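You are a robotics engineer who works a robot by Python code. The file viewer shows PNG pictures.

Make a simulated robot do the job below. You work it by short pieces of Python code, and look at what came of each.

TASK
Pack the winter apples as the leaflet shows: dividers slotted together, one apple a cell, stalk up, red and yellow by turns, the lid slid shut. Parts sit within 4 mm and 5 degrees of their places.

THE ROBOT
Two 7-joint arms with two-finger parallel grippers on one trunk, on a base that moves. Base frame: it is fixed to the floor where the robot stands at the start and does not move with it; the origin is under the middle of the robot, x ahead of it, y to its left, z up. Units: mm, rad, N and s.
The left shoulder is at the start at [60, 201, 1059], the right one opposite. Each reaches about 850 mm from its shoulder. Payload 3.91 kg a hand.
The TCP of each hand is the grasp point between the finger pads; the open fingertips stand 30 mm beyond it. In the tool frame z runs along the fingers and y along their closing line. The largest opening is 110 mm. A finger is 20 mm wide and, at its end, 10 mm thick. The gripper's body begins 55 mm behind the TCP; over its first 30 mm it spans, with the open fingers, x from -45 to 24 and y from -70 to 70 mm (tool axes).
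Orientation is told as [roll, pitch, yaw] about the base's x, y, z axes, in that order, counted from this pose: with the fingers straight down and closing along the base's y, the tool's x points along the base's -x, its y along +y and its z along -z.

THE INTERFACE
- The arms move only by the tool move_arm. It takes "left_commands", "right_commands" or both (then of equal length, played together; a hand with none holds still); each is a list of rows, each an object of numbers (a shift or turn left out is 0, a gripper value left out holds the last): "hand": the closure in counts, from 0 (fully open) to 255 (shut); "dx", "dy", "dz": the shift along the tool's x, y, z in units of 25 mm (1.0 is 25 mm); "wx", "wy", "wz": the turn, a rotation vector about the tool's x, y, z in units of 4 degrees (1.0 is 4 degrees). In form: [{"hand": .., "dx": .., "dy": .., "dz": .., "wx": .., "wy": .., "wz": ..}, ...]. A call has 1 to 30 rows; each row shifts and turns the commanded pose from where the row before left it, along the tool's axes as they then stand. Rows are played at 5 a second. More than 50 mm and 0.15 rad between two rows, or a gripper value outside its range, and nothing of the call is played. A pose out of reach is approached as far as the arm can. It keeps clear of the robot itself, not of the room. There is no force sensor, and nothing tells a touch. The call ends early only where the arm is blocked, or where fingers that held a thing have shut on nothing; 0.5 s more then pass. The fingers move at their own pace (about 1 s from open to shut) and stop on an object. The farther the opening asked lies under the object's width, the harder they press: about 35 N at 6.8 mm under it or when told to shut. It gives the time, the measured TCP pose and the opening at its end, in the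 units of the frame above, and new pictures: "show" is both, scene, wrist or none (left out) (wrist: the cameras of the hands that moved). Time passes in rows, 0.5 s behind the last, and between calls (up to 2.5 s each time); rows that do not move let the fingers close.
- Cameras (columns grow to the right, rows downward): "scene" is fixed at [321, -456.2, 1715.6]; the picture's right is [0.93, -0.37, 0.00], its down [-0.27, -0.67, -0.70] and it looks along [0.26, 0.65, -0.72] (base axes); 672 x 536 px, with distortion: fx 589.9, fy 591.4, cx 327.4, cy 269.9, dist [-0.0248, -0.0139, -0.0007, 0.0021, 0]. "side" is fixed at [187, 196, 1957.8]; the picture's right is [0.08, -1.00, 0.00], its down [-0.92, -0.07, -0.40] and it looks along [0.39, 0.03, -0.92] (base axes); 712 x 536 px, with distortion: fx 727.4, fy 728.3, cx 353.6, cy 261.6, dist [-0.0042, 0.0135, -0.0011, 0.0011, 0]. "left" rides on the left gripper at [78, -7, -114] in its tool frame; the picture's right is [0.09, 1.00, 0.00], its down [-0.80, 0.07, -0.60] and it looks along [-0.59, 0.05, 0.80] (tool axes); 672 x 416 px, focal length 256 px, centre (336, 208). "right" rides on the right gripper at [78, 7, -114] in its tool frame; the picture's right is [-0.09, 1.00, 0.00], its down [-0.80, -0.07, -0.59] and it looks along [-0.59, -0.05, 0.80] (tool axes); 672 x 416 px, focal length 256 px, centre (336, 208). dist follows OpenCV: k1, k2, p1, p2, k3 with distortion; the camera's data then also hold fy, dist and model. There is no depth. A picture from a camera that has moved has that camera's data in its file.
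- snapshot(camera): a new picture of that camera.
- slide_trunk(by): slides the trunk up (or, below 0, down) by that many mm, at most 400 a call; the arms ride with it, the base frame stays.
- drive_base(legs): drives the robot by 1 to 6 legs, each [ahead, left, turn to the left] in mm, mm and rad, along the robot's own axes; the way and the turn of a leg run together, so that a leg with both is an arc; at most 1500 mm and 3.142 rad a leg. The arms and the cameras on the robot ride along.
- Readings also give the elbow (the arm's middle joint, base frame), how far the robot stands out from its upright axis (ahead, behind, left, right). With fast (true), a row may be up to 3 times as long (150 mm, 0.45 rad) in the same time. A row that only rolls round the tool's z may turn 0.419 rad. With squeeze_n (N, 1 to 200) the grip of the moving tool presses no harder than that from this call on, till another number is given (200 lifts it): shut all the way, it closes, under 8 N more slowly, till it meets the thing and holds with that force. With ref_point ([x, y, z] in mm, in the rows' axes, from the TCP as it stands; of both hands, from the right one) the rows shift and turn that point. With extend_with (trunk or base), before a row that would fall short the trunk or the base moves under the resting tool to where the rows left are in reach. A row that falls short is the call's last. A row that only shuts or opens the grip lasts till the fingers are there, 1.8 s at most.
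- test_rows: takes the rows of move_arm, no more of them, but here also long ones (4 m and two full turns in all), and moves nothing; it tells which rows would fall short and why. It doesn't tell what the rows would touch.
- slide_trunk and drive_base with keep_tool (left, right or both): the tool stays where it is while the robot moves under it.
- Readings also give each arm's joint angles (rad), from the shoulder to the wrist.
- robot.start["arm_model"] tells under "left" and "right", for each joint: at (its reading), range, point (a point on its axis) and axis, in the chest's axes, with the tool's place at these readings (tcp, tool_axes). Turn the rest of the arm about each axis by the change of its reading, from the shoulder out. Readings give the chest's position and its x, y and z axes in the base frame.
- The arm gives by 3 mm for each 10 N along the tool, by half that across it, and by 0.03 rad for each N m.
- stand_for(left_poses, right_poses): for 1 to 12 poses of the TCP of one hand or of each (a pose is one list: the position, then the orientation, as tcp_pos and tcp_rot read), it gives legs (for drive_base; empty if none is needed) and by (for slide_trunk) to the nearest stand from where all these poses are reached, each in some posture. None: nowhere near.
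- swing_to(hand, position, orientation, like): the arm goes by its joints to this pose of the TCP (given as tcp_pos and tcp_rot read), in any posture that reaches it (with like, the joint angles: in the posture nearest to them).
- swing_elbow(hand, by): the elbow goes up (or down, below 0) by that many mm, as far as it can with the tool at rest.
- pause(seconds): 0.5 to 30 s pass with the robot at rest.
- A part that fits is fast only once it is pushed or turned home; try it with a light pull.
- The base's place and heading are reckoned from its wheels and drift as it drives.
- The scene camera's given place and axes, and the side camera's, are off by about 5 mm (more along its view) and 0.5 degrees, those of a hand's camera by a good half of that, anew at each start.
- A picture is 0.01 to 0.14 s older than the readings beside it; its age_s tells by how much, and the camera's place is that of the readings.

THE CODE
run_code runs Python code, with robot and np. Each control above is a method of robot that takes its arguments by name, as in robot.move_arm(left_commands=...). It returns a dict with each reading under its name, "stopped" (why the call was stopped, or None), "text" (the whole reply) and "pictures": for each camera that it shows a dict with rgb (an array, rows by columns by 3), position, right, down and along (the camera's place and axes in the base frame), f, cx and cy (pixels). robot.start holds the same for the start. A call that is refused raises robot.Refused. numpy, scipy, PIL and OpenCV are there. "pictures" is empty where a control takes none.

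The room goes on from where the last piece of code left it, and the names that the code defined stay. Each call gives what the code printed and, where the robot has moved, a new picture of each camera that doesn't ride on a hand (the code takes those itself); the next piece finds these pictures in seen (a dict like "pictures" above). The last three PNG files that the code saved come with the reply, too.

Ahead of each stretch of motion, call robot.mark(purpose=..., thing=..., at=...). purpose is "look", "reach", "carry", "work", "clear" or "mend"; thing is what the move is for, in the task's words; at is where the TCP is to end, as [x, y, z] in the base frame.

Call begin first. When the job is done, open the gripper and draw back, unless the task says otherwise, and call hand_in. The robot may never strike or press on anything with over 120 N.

Request:
begin()

```text
The code runs in /workdir/runs/start0.
clock: 0.0
left_tcp_pos: [344.7, 282.1, 1177.4]
left_tcp_rot: [0.001, 0.002, 0.0]
left_opening: 109.9
left_joint angles: [0.019, -0.077, 0.134, 1.663, -0.337, 1.593, 0.113]
left_elbow: [36.0, 315.9, 1378.7]
right_tcp_pos: [440.5, -71.0, 1135.4]
right_tcp_rot: [0.0, 0.0, -0.001]
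right_opening: 110.1
right_joint angles: [-0.97, 0.487, -0.654, 1.436, -0.038, 1.433, 0.363]
right_elbow: [148.8, -179.3, 1387.0]
trunk travel left (down, up): [-503.0, 87.0]
robot x, y, heading: [0.8, -2.5, -0.003]
stands out: [488.0, 287.0, 381.0, 297.0]
chest position: [2.4, 0.1, 1058.3]
chest axes: [[1.0, 0.0, -0.0013], [0.0, 1.0, -0.0006], [0.0013, 0.0006, 1.0]]
at 0 s; pictures: scene, side
```

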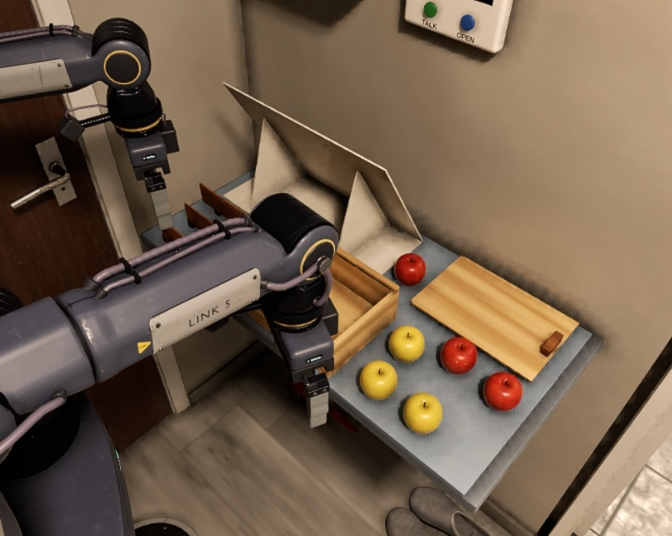

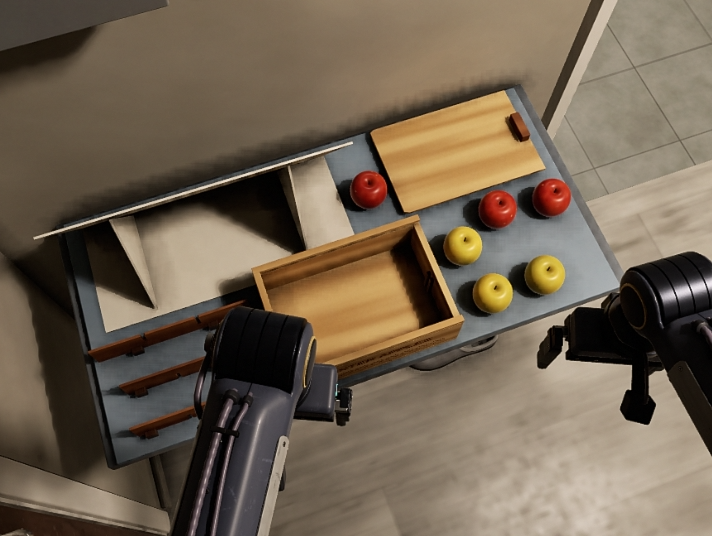

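```python
from PIL import Image
import cv2
print(robot.start.keys())
print(robot.start['text'])
print(robot.start['arm_model'])
P={}
for c in ['scene','side','left','right']:
    r=robot.snapshot(camera=c)
    P[c]=r['pictures'][c]
    print(c,{k:v for k,v in P[c].items() if k!='rgb'})
def save(img,name,scale=1,box=None):
    im=Image.fromarray(np.asarray(img).astype(np.uint8))
    if box: im=im.crop(box)
    im=im.resize((int(im.width*scale),int(im.height*scale)),Image.LANCZOS)
    im.save(name)
save(P['left']['rgb'],'l.png',2)
save(P['right']['rgb'],'r.png',2)
save(P['side']['rgb'],'s.png',2)
```

```text
dict_keys(['stopped', 'text', 'clock', 'left_tcp_pos', 'left_tcp_rot', 'left_opening', 'left_joint angles', 'left_elbow', 'right_tcp_pos', 'right_tcp_rot', 'right_opening', 'right_joint angles', 'right_elbow', 'trunk travel left (down, up)', 'robot x, y, heading', 'stands out', 'chest position', 'chest axes', 'pictures', 'arm_model'])
clock: 0.0
left_tcp_pos: [344.7, 282.1, 1177.4]
left_tcp_rot: [0.001, 0.002, 0.0]
left_opening: 109.9
left_joint angles: [0.019, -0.077, 0.134, 1.663, -0.337, 1.593, 0.113]
left_elbow: [36.0, 315.9, 1378.7]
right_tcp_pos: [440.5, -71.0, 1135.4]
right_tcp_rot: [0.0, 0.0, -0.001]
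right_opening: 110.1
right_joint angles: [-0.97, 0.487, -0.654, 1.436, -0.038, 1.433, 0.363]
right_elbow: [148.8, -179.3, 1387.0]
trunk travel left (down, up): [-503.0, 87.0]
robot x, y, heading: [0.8, -2.5, -0.003]
stands out: [488.0, 287.0, 381.0, 297.0]
chest position: [2.4, 0.1, 1058.3]
chest axes: [[1.0, 0.0, -0.0013], [0.0, 1.0, -0.0006], [0.0013, 0.0006, 1.0]]
{'left': {'at': [0.0192, -0.07645, 0.13439, 1.66417, -0.33755, 1.59331, 0.11362], 'range': [[-2.25147, 2.25147], [-1.46608, 2.05949], [-2.56563, 2.56563], [0.03491, 2.6529], [-2.86234, 2.86234], [-2.00713, 2.00713], [-3.00197, 3.00197]], 'point': [[58.8, 145.7, -150.8], [58.7, 200.8, 0.4], [50.8, 235.2, 95.5], [32.4, 315.7, 317.2], [131.6, 304.3, 319.6], [342.3, 280.3, 324.7], [342.4, 280.3, 254.7]], 'axis': [[-0.0012, 0.3423, 0.9396], [-0.0188, 0.9394, -0.3423], [0.0776, -0.3399, -0.9373], [0.115, 0.9369, -0.3303], [-0.9933, 0.1134, -0.024], [0.1135, 0.9935, 0.0008], [-0.0016, -0.0006, 1.0]], 'slides': [False, False, False, False, False, False, False], 'tcp': [342.6, 280.4, 119.7], 'tool_axes': [[-1.0, 0.0, -0.0016], [0.0, 1.0, 0.0006], [0.0016, 0.0006, -1.0]]}, 'right': {'at': [-0.97023, 0.4866, -0.65485, 1.43641, -0.0391, 1.43326, 0.3639], 'range': [[-2.25147, 2.25147], [-1.46608, 2.05949], [-2.56563, 2.56563], [0.03491, 2.6529], [-2.86234, 2.86234], [-2.00713, 2.00713], [-3.00197, 3.00197]], 'point': [[58.8, -146.8, -151.0], [58.7, -202.1, 0.2], [85.3, -196.1, 97.8], [147.6, -182.2, 325.7], [240.0, -147.0, 312.2], [436.5, -72.3, 283.5], [436.6, -72.3, 213.5]], 'axis': [[0.0012, 0.3435, -0.9392], [-0.8253, 0.5308, 0.1931], [0.263, 0.0587, 0.963], [-0.3502, 0.9359, 0.0386], [0.9261, 0.3521, -0.1353], [-0.3554, 0.9347, -0.0001], [0.0017, 0.0006, -1.0]], 'slides': [False, False, False, False, False, False, False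], 'tcp': [436.9, -72.2, 78.5], 'tool_axes': [[-1.0, 0.0005, -0.0017], [0.0005, 1.0, 0.0006], [0.0017, 0.0006, -1.0]]}}
scene {'position': array([ 321. , -456.2, 1715.6]), 'right': array([ 0.9281, -0.3722,  0.    ]), 'down': array([-0.2675, -0.6671, -0.6953]), 'along': array([ 0.2588,  0.6453, -0.7187]), 'f': 589.9, 'cx': 327.4, 'cy': 269.9, 'fy': 591.4, 'dist': array([-0.0248, -0.0139, -0.0007,  0.0021,  0.    ]), 'model': 'radial', 'age_s': 0.111}
side {'position': array([ 187. ,  196. , 1957.8]), 'right': array([ 0.0805, -0.9968,  0.    ]), 'down': array([-0.9156, -0.0739, -0.3953]), 'along': array([ 0.3941,  0.0318, -0.9185]), 'f': 727.4, 'cx': 353.6, 'cy': 261.6, 'fy': 728.3, 'dist': array([-0.0042,  0.0135, -0.0011,  0.0011,  0.    ]), 'model': 'radial', 'age_s': 0.096}
left {'position': array([ 267.5,  275.4, 1291. ]), 'right': array([-8.830e-02,  9.961e-01,  4.000e-04]), 'down': array([0.8006, 0.0707, 0.5952]), 'along': array([ 0.5928,  0.0528, -0.8036]), 'f': 255.9, 'cx': 336.0, 'cy': 208.0, 'age_s': 0.102}
right {'position': array([ 361.6,  -63.8, 1250.7]), 'right': array([ 8.93e-02,  9.96e-01, -7.00e-04]), 'down': array([ 0.8019, -0.0715,  0.5931]), 'along': array([ 0.5907, -0.0535, -0.8051]), 'f': 255.9, 'cx': 336.0, 'cy': 208.0, 'age_s': 0.097}
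at 0 s; pictures: l.png, r.png, s.png
```

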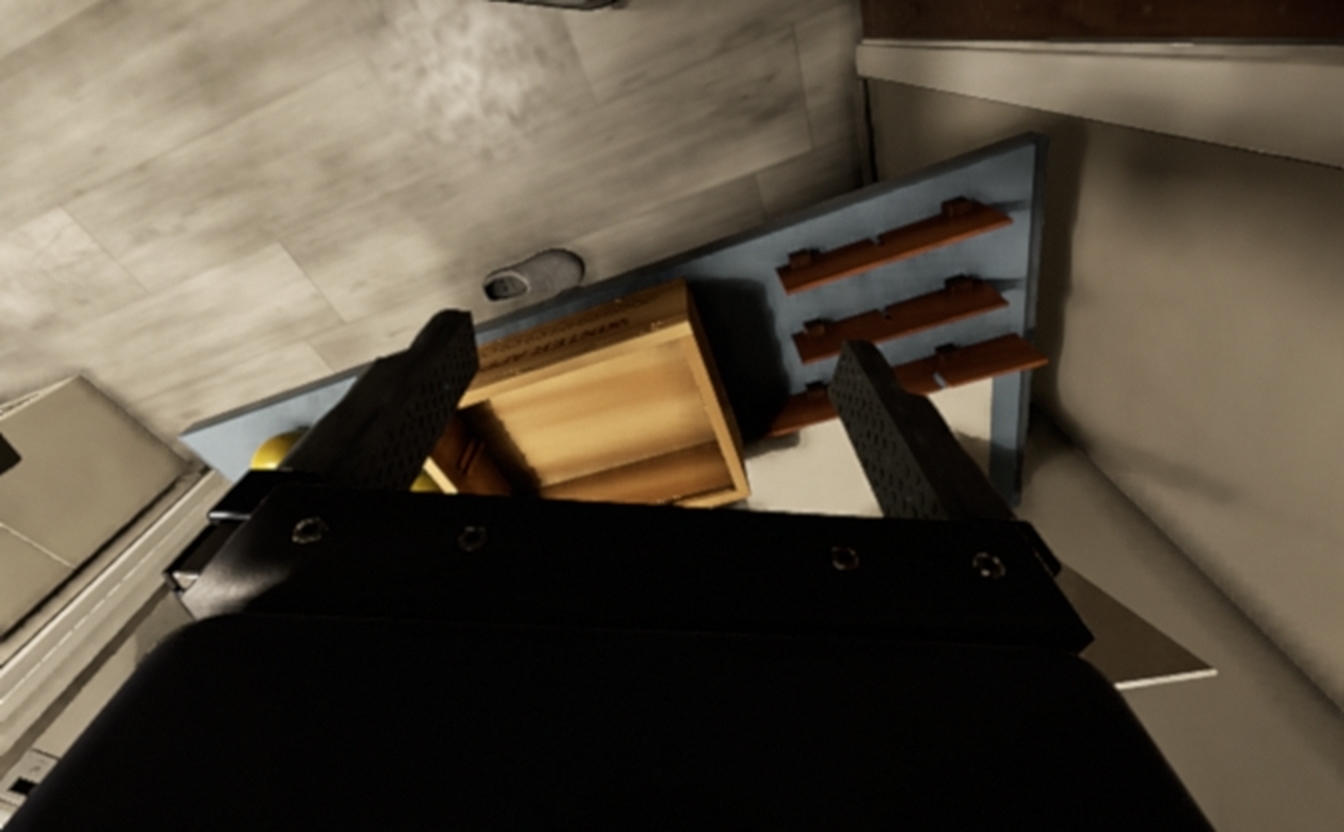

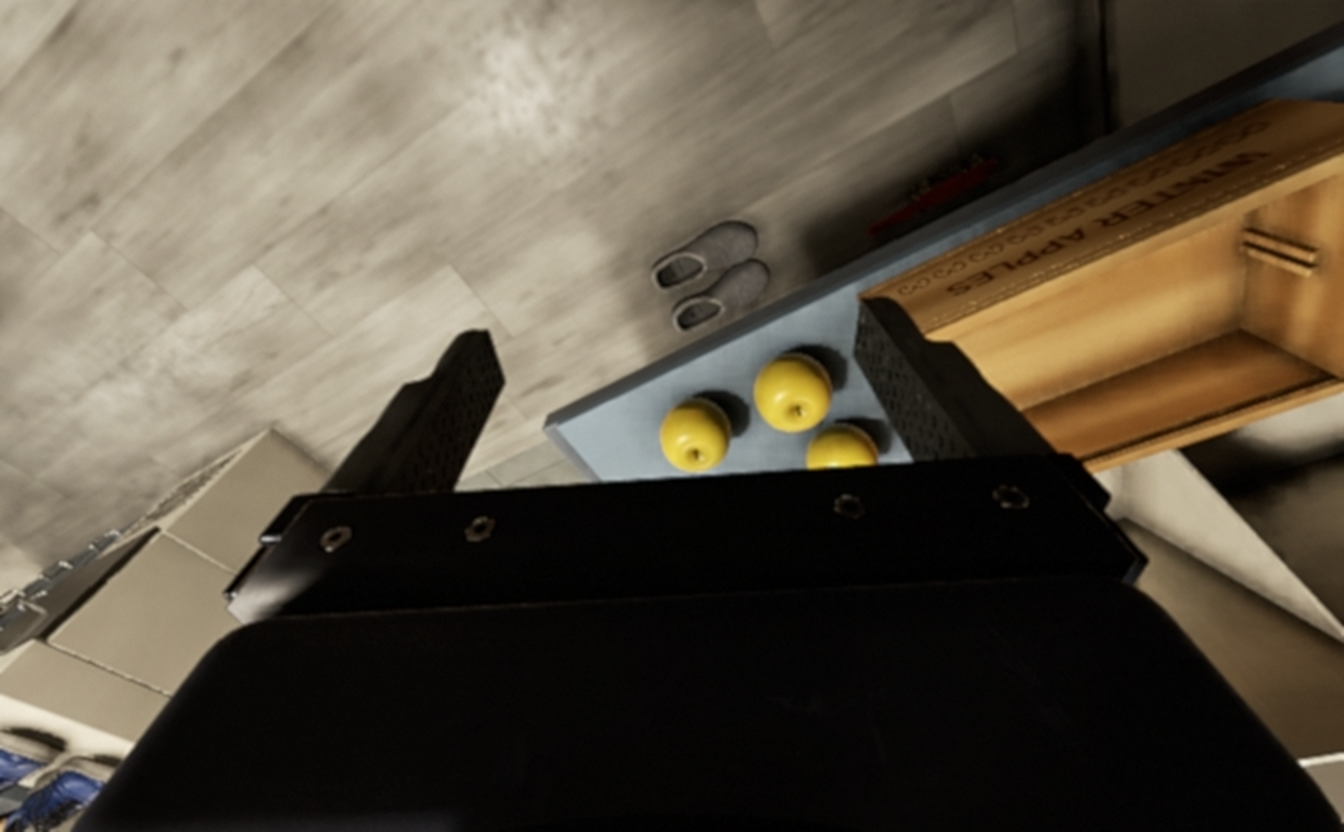

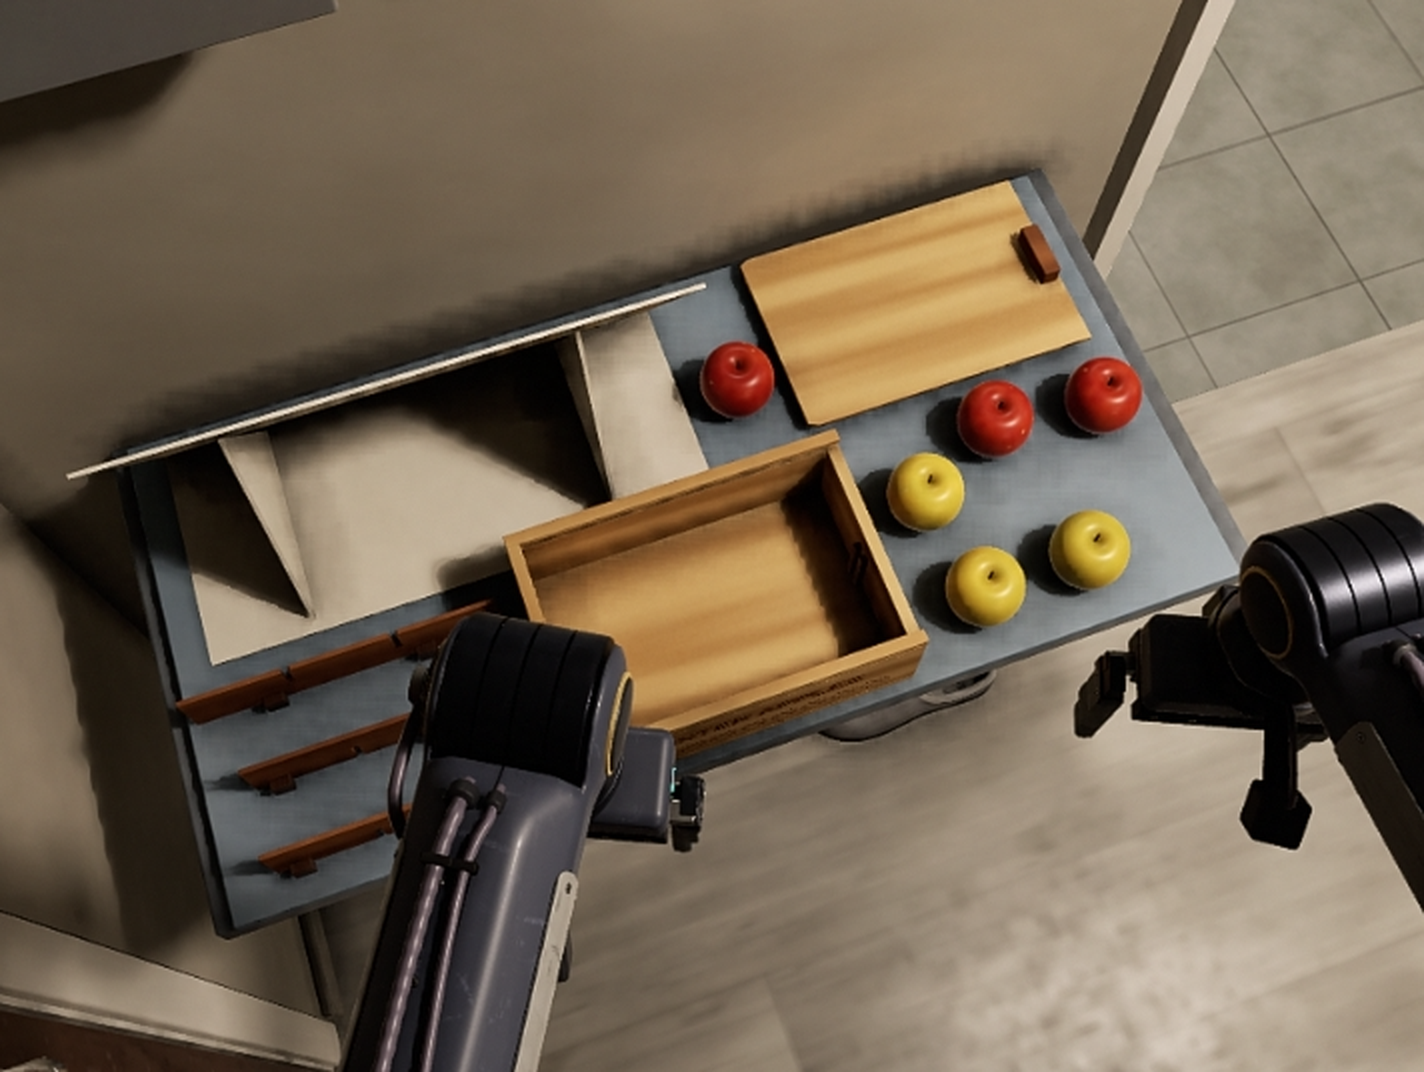

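```python
save(P['scene']['rgb'],'a.png',3,(130,60,620,520))
save(P['side']['rgb'],'b.png',6,(70,270,290,480))
save(P['left']['rgb'],'c.png',6,(320,50,550,270))
```

```text
at 0 s; pictures: a.png, b.png, c.png
```

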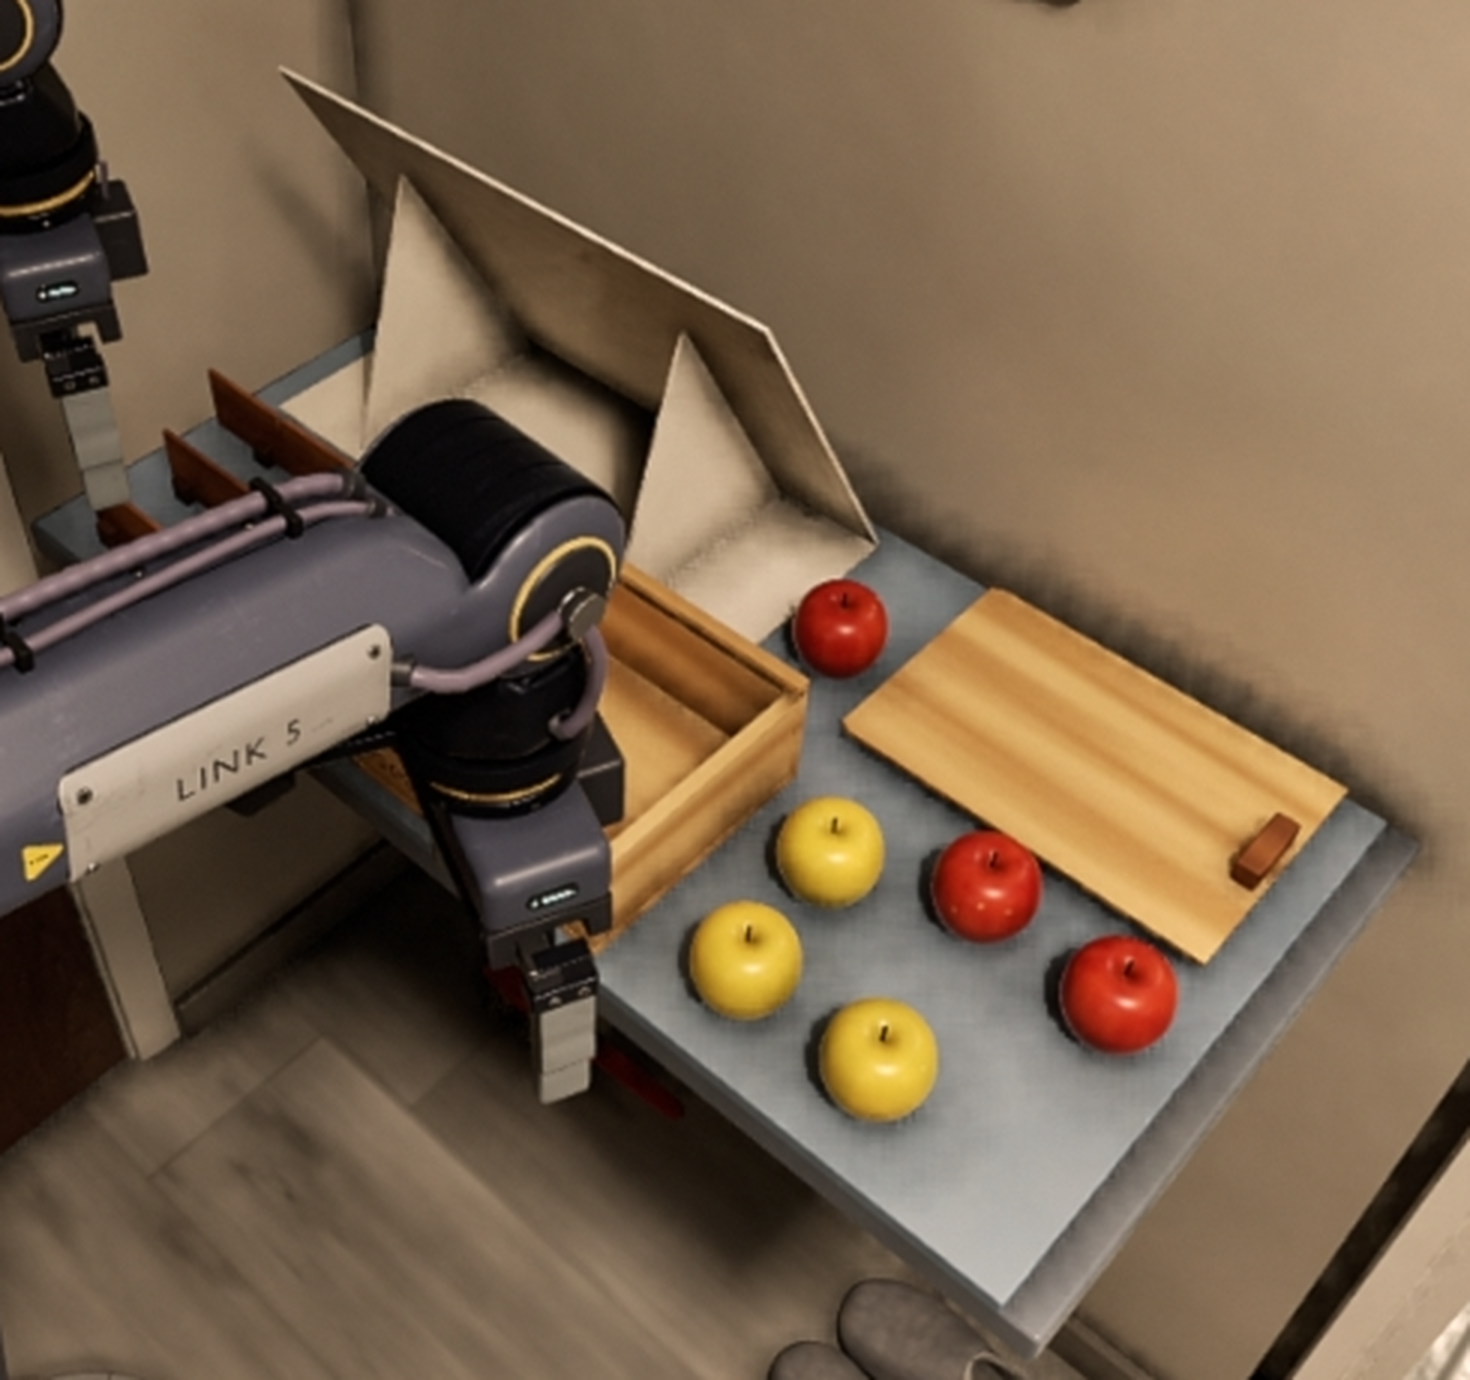

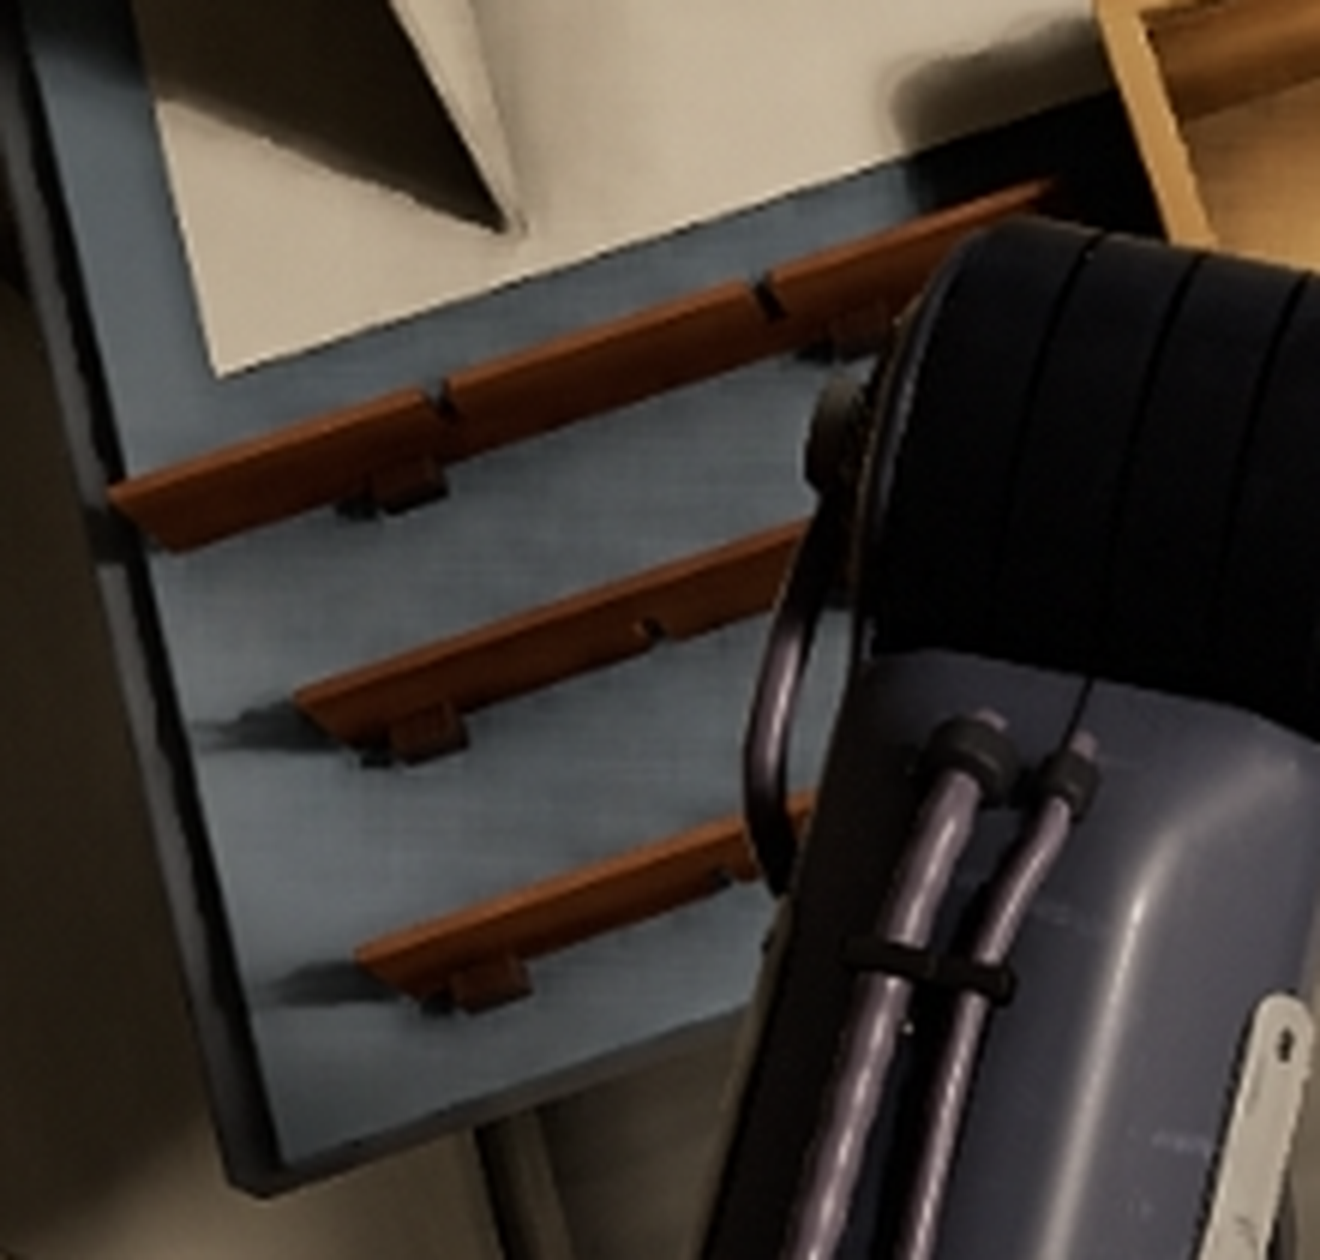

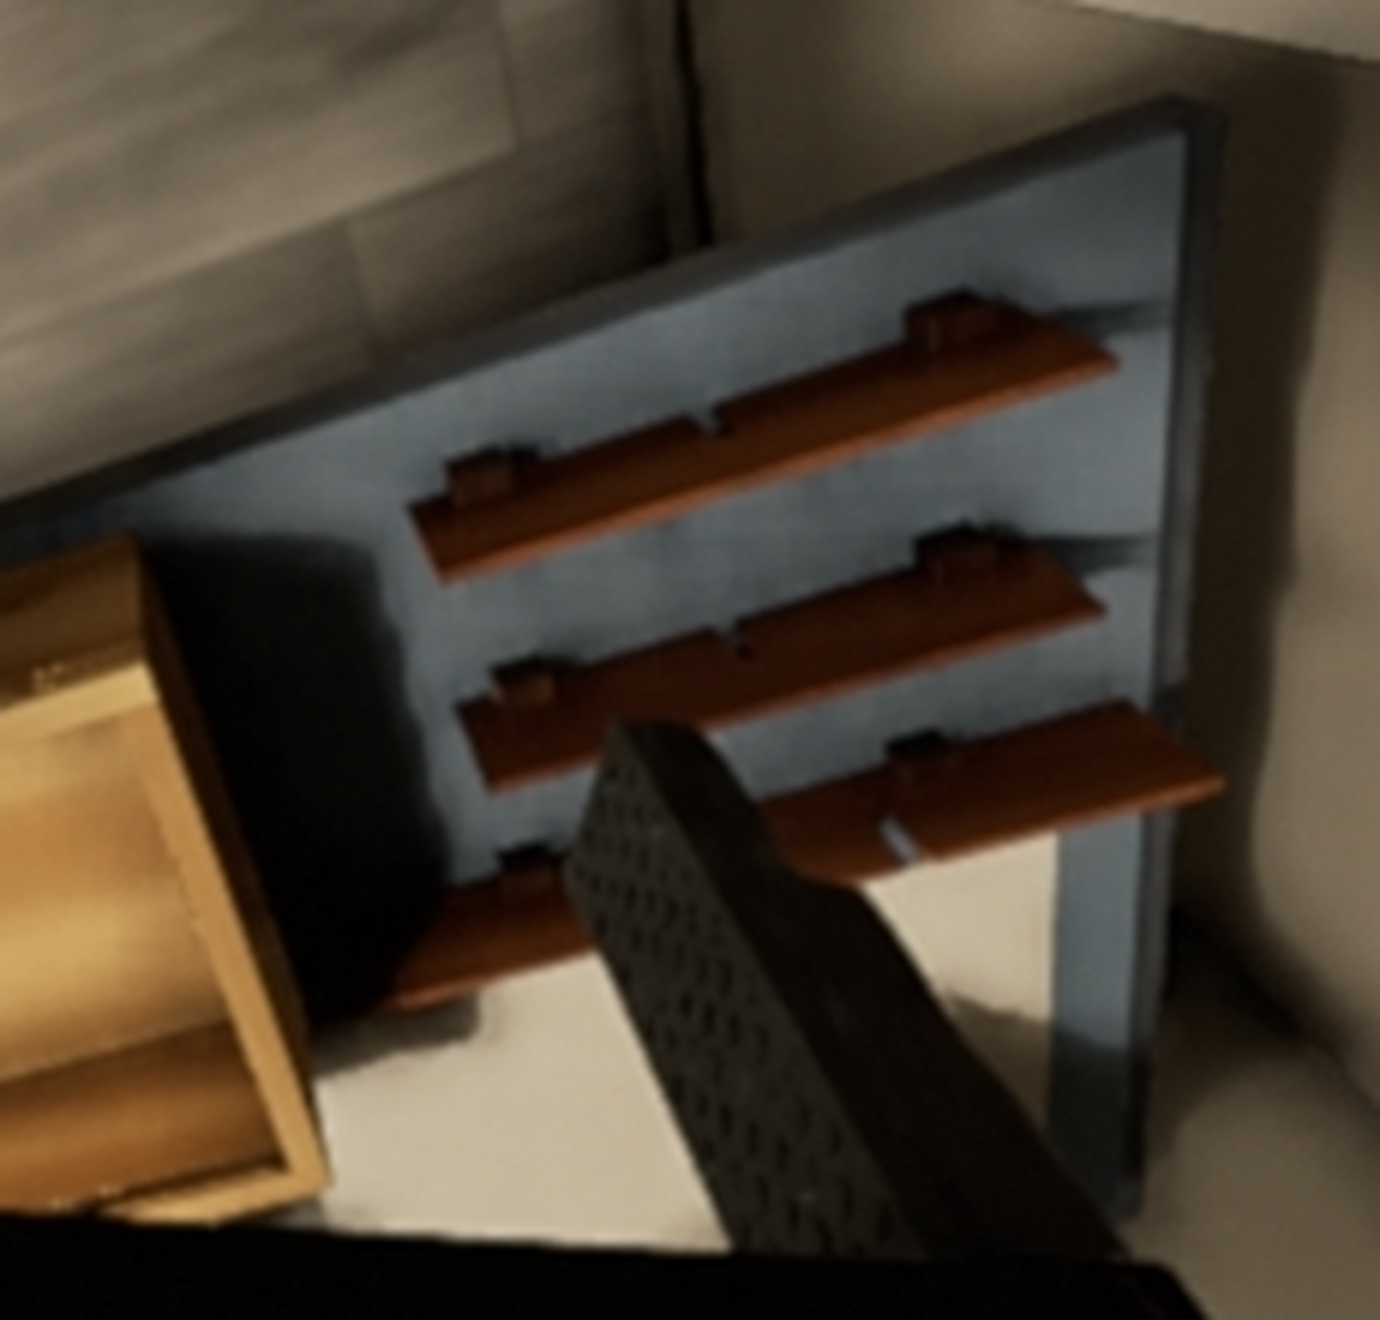

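```python
from scipy.spatial.transform import Rotation as Rot
from scipy.optimize import least_squares
np.set_printoptions(precision=2,suppress=True,linewidth=150)
def camR(c):
    R=np.array([c['right'],c['down'],c['along']],float).T
    u,s,vt=np.linalg.svd(R); return u@vt
def camK(c):
    return np.array([[c['f'],0,c['cx']],[0,c.get('fy',c['f']),c['cy']],[0,0,1.]]), np.array(c.get('dist',np.zeros(5)),float)
def ray(c,uv):
    K,d=camK(c)
    p=cv2.undistortPoints(np.array([[uv]],float),K,d)[0,0]
    v=camR(c)@np.array([p[0],p[1],1.]); return np.array(c['position'],float),v/np.linalg.norm(v)
def proj(c,X):
    K,d=camK(c); X=np.atleast_2d(X).astype(float)
    Xc=(X-c['position'])@camR(c)
    return cv2.projectPoints(Xc,np.zeros(3),np.zeros(3),K,d)[0][:,0]
def onz(c,uv,z):
    o,v=ray(c,uv); return o+v*(z-o[2])/v[2]
def tri(obs):
    A=np.zeros((3,3));b=np.zeros(3)
    for c,uv in obs:
        o,v=ray(c,uv);M=np.eye(3)-np.outer(v,v);A+=M;b+=M@o
    X=np.linalg.solve(A,b)
    return X,[np.round(proj(c,X)[0]-uv,1) for c,uv in obs]
sc=lambda x,y:(130+x/3,60+y/3)
sd=lambda x,y:(x/2,y/2)
pts={'leafTL':[('scene',sc(280,68)),('side',sd(68,476)),('left',sd(1216,672))],
'leafTR':[('scene',sc(767,327)),('side',sd(705,286))],
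'lidNR':[('scene',sc(1204,962)),('side',sd(1090,337))],
'lidFR':[('scene',sc(1347,791)),('side',sd(1009,181))],
'crateFR':[('scene',sc(808,680)),('side',sd(835,429))],
'matNR':[('scene',sc(1002,1305)),('right',sd(556,425))],
'longL':[('scene',sc(211,369)),('side',(70+110/6,270+492/6)),('left',(320+1223/6,50+783/6))],
's2L':[('scene',sc(166,430)),('side',(70+295/6,270+696/6)),('left',(320+1106/6,50+608/6))],
'matNL':[('side',(70+287/6,270+1165/6)),('left',(320+1187/6,50+128/6))],
'crateFL':[('side',sd(504,537)),('left',(320+331/6,50+1188/6))],
'stalk':[('side',sd(995,571)),('scene',sc(751,927))],
}
for k,o in pts.items():
    print(k,*tri([(P[c],np.array(uv)) for c,uv in o]))
```

```text
leafTL [ 534.57  620.34 1138.66] [array([ 2.1, -2.1]), array([1.9, 2.7]), array([ 1.9, -1.7])]
leafTR [ 704.53  239.47 1139.02] [array([ 1.2, -0.9]), array([-0.2,  1.9])]
lidNR [839.21 -75.39 889.44] [array([ 1.2, -0.8]), array([-0.2,  1.3])]
lidFR [991.19  -6.81 890.59] [array([ 1.6, -1.1]), array([-0.3,  2. ])]
crateFR [697.25 139.13 960.62] [array([ 1.6, -1.1]), array([-0.1,  2.2])]
matNR [ 638.91 -196.81  873.91] [array([-0.,  0.]), array([0., 0.])]
longL [452.42 607.15 922.17] [array([ 2.3, -1.3]), array([1.4, 2. ]), array([ 1.9, -1.5])]
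s2L [406.63 552.09 920.25] [array([ 2.3, -1. ]), array([1.4, 2. ]), array([ 2.2, -1.4])]
matNL [307.13 553.66 859.45] [array([-0. ,  0.1]), array([-0. ,  0.1])]
crateFL [589.86 376.92 965.59] [array([ 1.6, -0.1]), array([ 1.4, -0. ])]
stalk [601.44  11.84 934.91] [array([-0. ,  1.7]), array([ 1.3, -0.9])]
at 0 s; pictures: none, as the robot has not moved
```

```python
TH=np.radians(24.1)
def Rz(a): return Rot.from_euler('z',a).as_matrix()
def T(X): return np.asarray(X)@Rz(TH)      # base -> table axes
def B(X): return np.asarray(X)@Rz(TH).T
for k,o in pts.items():
    print(k,T(tri([(P[c],np.array(uv)) for c,uv in o])[0]))
print('table FR',T(tri([(P['scene'],np.array(sc(1420,848))),(P['side'],np.array(sd(1042,168)))])[0]))
print('table NR',T(tri([(P['scene'],np.array(sc(1036,1340))),(P['right'],np.array(sd(543,428)))])[0]))
print('leaf BR',T(onz(P['scene'],sc(877,541),870)))
for n,c,uv in [('shoe',P['right'],sd(652,275)),('shoe',P['right'],sd(755,230)),('shoe',P['right'],sd(675,325)),('shoeL',P['left'],sd(484,290)),('shoeL',P['left'],sd(583,260)),
  ('skirt',P['left'],sd(865,180)),('doorframe',P['left'],sd(857,75)),('door',P['left'],sd(862,38)),('basefront',P['left'],sd(590,10)),('wall end',P['right'],sd(273,428)),('wall end',P['left'],sd(80,377))]:
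    print(n,T(onz(c,uv,0)))
def onu(c,uv,u):
    o,v=ray(c,uv);o=T(o);v=T(v);return o+v*(u-o[0])/v[0]
for u in (940,900,860,820):
    print(u,onu(P['side'],(168,5),u),onu(P['side'],(0,50),u),onu(P['scene'],(405,20),u),onu(P['scene'],(495,53),u))
save(P['scene']['rgb'],'a.png',4,(220,0,560,120))
save(P['scene']['rgb'],'b.png',3,(0,0,340,536))
save(P['right']['rgb'],'c.png',5,(400,0,672,250))
```

```text
leafTL [ 741.28  347.99 1138.66]
leafTR [ 740.9   -69.08 1139.02]
lidNR [ 735.28 -411.49  889.44]
lidFR [ 902.01 -410.94  890.59]
crateFR [ 693.28 -157.71  960.62]
matNR [ 502.86 -440.54  873.91]
longL [660.9  369.49 922.17]
s2L [596.62 337.92 920.25]
matNL [506.43 379.99 859.45]
crateFL [692.35 103.21 965.59]
stalk [ 553.85 -234.78  934.91]
table FR [ 922.93 -459.48  859.81]
table NR [ 505.77 -461.06  861.92]
leaf BR [894.77 -61.96 870.  ]
shoe [ 697.46 -484.79    0.  ]
shoe [ 721.97 -213.      0.  ]
shoe [ 846.93 -501.35    0.  ]
shoeL [ 704.27 -505.17    0.  ]
shoeL [ 716.31 -222.5    -0.  ]
skirt [758.38 481.85   0.  ]
doorframe [544.36 489.29   0.  ]
door [484.14 506.56   0.  ]
basefront [263.41   3.35   0.  ]
wall end [  546.41 -1755.5      0.  ]
wall end [  550.48 -1783.95     0.  ]
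940 [ 940.    103.46 1253.63] [ 940.    311.14 1253.31] [ 940.     70.12 1279.93] [ 940.   -113.42 1281.42]
900 [ 900.    103.41 1294.5 ] [ 900.    299.04 1294.19] [ 900.     40.47 1300.84] [ 900.   -134.26 1302.26]
860 [ 860.    103.36 1335.36] [ 860.    286.93 1335.08] [ 860.     10.82 1321.76] [ 860.  -155.1 1323.1]
820 [ 820.    103.31 1376.23] [ 820.    274.83 1375.96] [ 820.    -18.83 1342.67] [ 820.   -175.93 1343.94]
at 0 s; pictures: a.png, b.png, c.png
```

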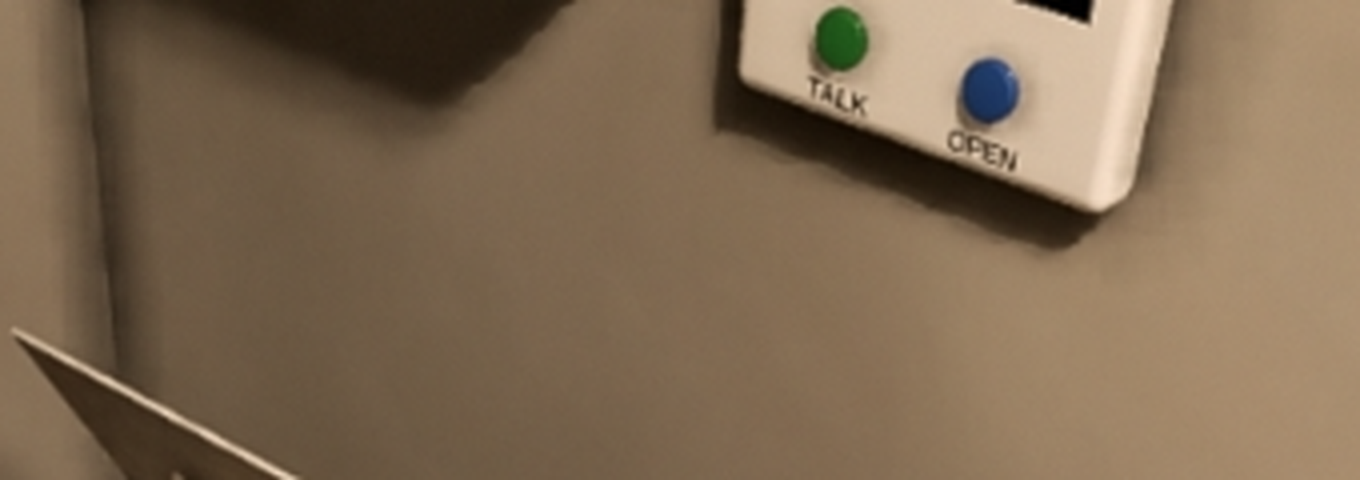

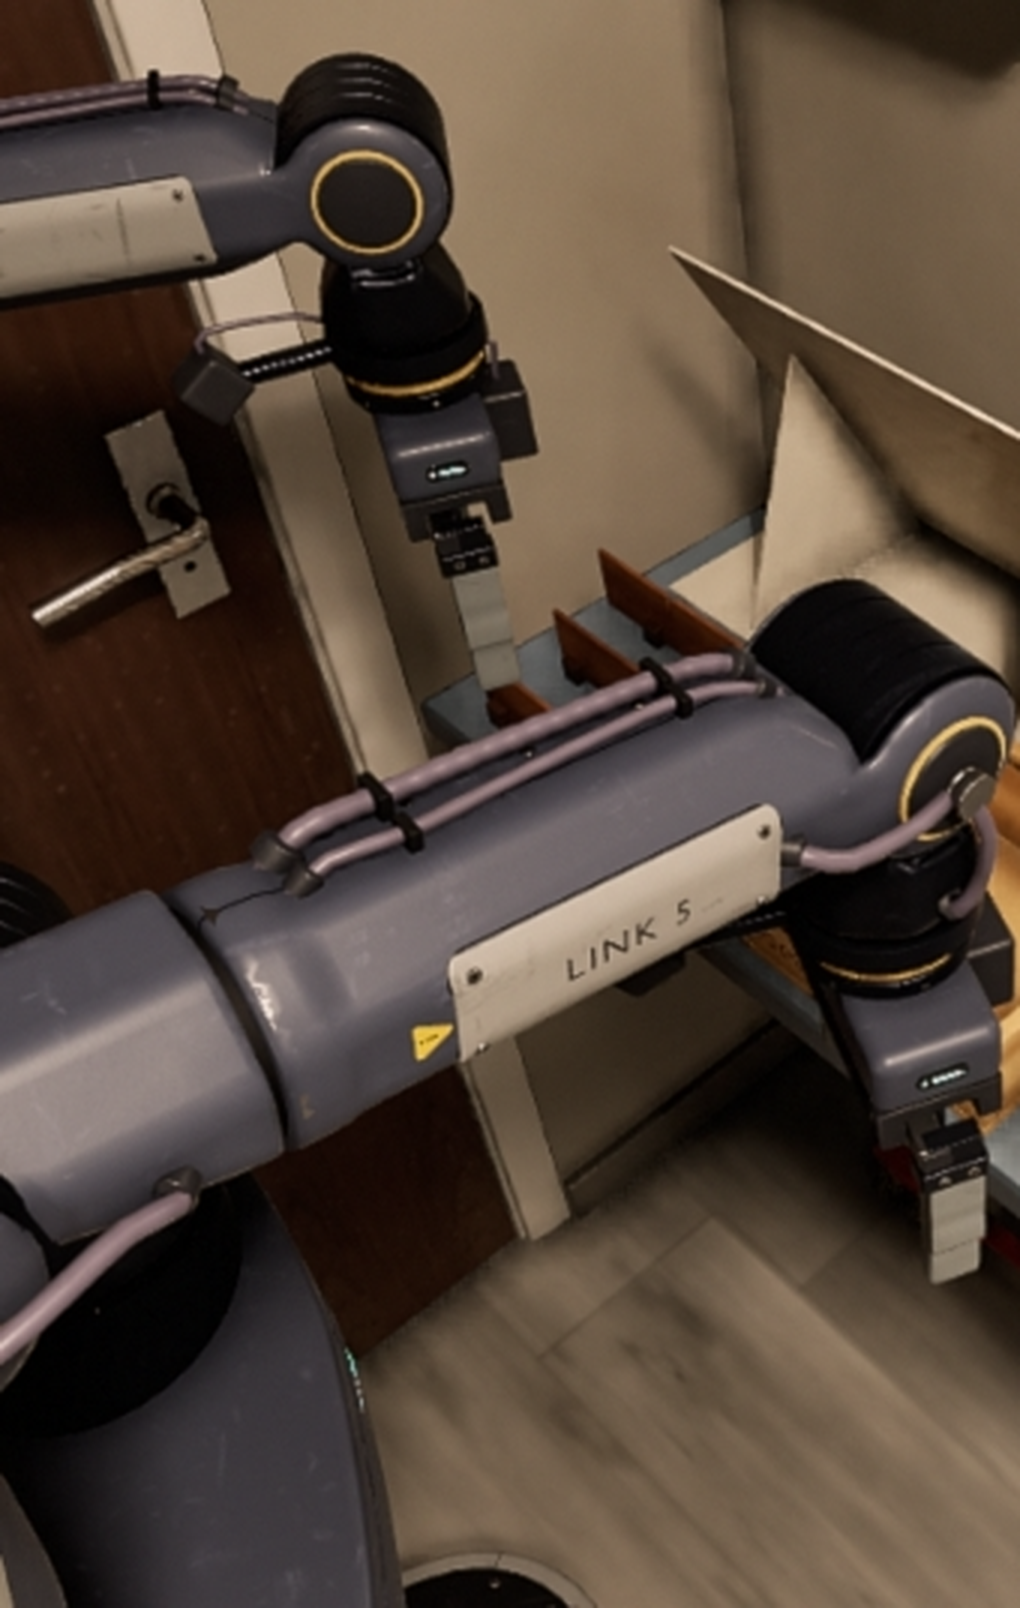

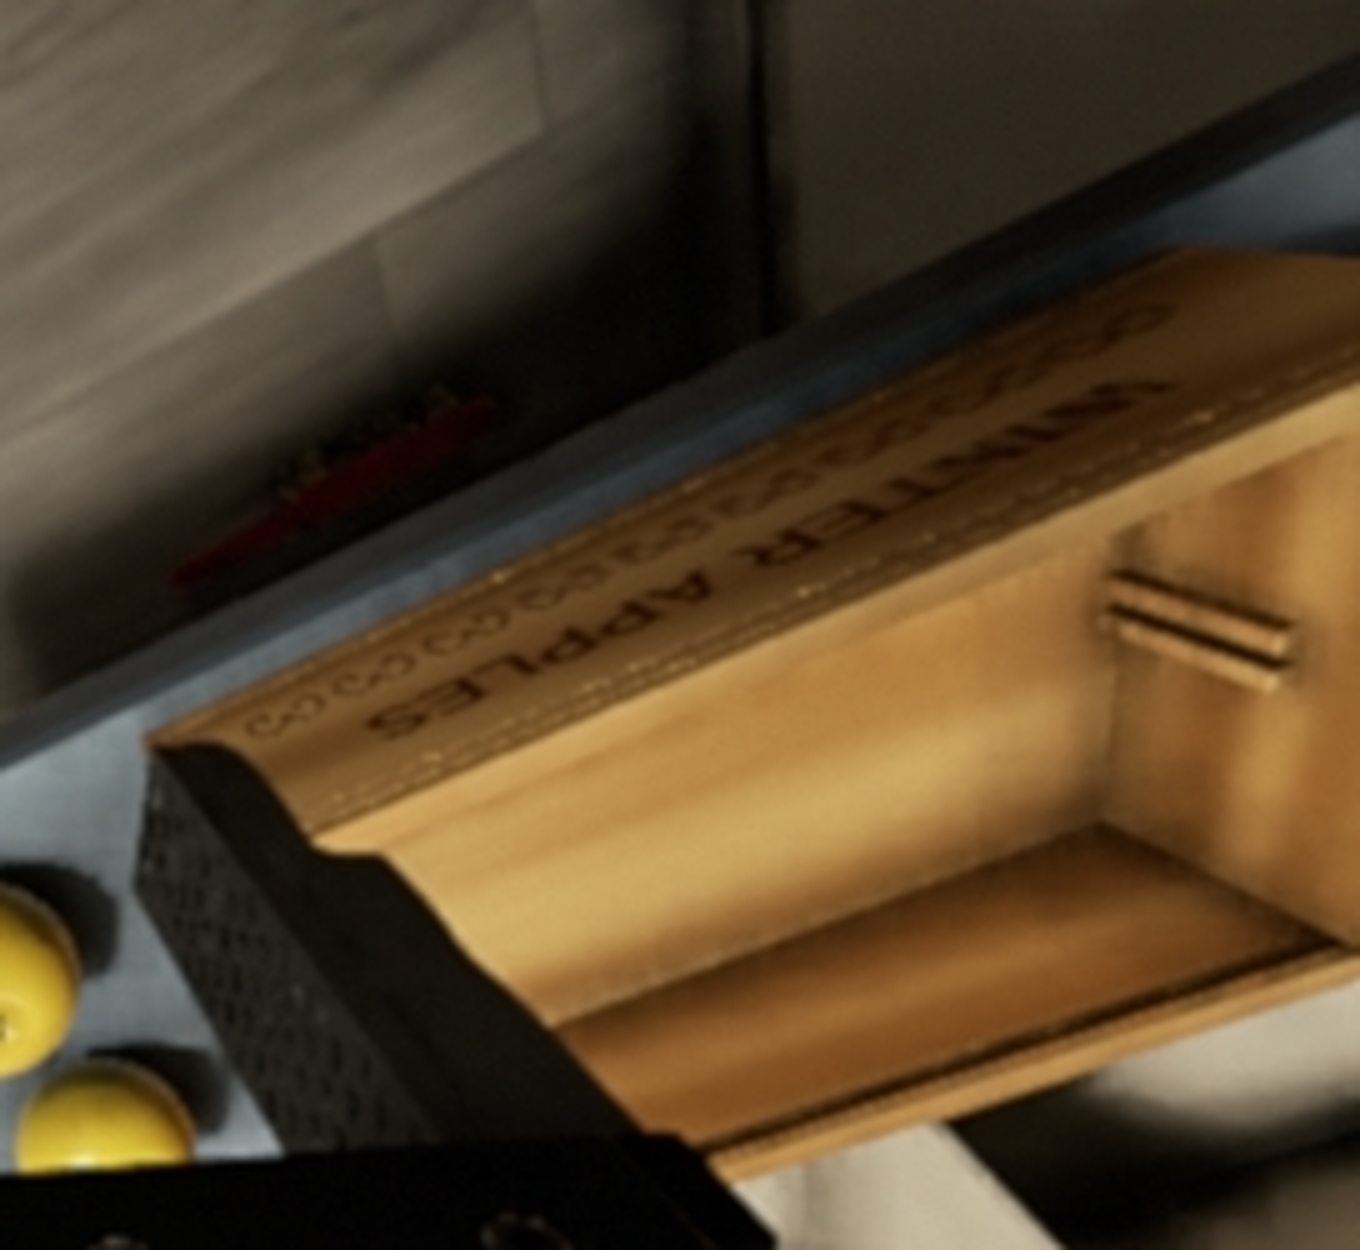

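```python
V=[]   # all views
def keep(r,tag,cams=None):
    for c,p in r['pictures'].items():
        if cams is None or c in cams:
            q=dict(p);q['cam']=c;q['tag']=tag
            if c in('left','right') and c+'_tcp_pos' in r: q['tcp']=(np.array(r[c+'_tcp_pos']),np.array(r[c+'_tcp_rot']))
            V.append(q)
def snap(tag,cams=('scene','side','left','right')):
    out={}
    for c in cams:
        r=robot.snapshot(camera=c);keep(r,tag);out[c]=V[-1]
    return out
P0=snap('start')
robot.mark(purpose='reach',thing='the table with the crate and dividers',at=[float(x) for x in B([545,222,1177])])
r=robot.drive_base(legs=[[209,-15,TH+0.003]])
print(r['text'])
P1=snap('stand')
for c in P1: print(c,{k:v for k,v in P1[c].items() if k!='rgb'})
save(P1['left']['rgb'],'l.png',2)
save(P1['right']['rgb'],'r.png',2)
```

```text
clock: 2.0
left_tcp_pos: [403.7, 433.7, 1176.8]
left_tcp_rot: [-0.002, 0.003, 0.441]
left_opening: 109.9
left_joint angles: [0.019, -0.075, 0.134, 1.663, -0.337, 1.595, 0.113]
left_elbow: [106.1, 332.0, 1374.8]
right_tcp_pos: [640.2, 153.8, 1137.2]
right_tcp_rot: [-0.002, 0.001, 0.439]
right_opening: 110.1
right_joint angles: [-0.97, 0.487, -0.654, 1.435, -0.038, 1.436, 0.365]
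right_elbow: [422.7, -69.3, 1382.9]
trunk travel left (down, up): [-503.0, 87.0]
robot x, y, heading: [213.3, 26.8, 0.443]
stands out: [489.0, 287.0, 381.0, 297.0]
chest position: [212.1, 31.7, 1059.7]
chest axes: [[0.9045, 0.4265, -0.0016], [-0.4265, 0.9045, -0.0006], [0.0012, 0.0012, 1.0]]
scene {'position': array([ 321. , -456.2, 1715.6]), 'right': array([ 0.93, -0.37,  0.  ]), 'down': array([-0.27, -0.67, -0.7 ]), 'along': array([ 0.26,  0.65, -0.72]), 'f': 589.9, 'cx': 327.4, 'cy': 269.9, 'fy': 591.4, 'dist': array([-0.02, -0.01, -0.  ,  0.  ,  0.  ]), 'model': 'radial', 'age_s': 0.104, 'cam': 'scene', 'tag': 'stand'}
side {'position': array([ 187. ,  196. , 1957.8]), 'right': array([ 0.08, -1.  ,  0.  ]), 'down': array([-0.92, -0.07, -0.4 ]), 'along': array([ 0.39,  0.03, -0.92]), 'f': 727.4, 'cx': 353.6, 'cy': 261.6, 'fy': 728.3, 'dist': array([-0.  ,  0.01, -0.  ,  0.  ,  0.  ]), 'model': 'radial', 'age_s': 0.088, 'cam': 'side', 'tag': 'stand'}
left {'position': array([ 336.1,  393.5, 1291.3]), 'right': array([-0.5 ,  0.86, -0.  ]), 'down': array([0.69, 0.41, 0.59]), 'along': array([ 0.51,  0.3 , -0.81]), 'f': 255.9, 'cx': 336.0, 'cy': 208.0, 'age_s': 0.095, 'cam': 'left', 'tag': 'stand'}
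right {'position': array([ 566.1,  128. , 1250. ]), 'right': array([-0.34,  0.94, -0.  ]), 'down': array([0.76, 0.28, 0.59]), 'along': array([ 0.56,  0.2 , -0.81]), 'f': 255.9, 'cx': 336.0, 'cy': 208.0, 'age_s': 0.09, 'cam': 'right', 'tag': 'stand'}
at 2 s; pictures: scene, side, l.png, r.png
```

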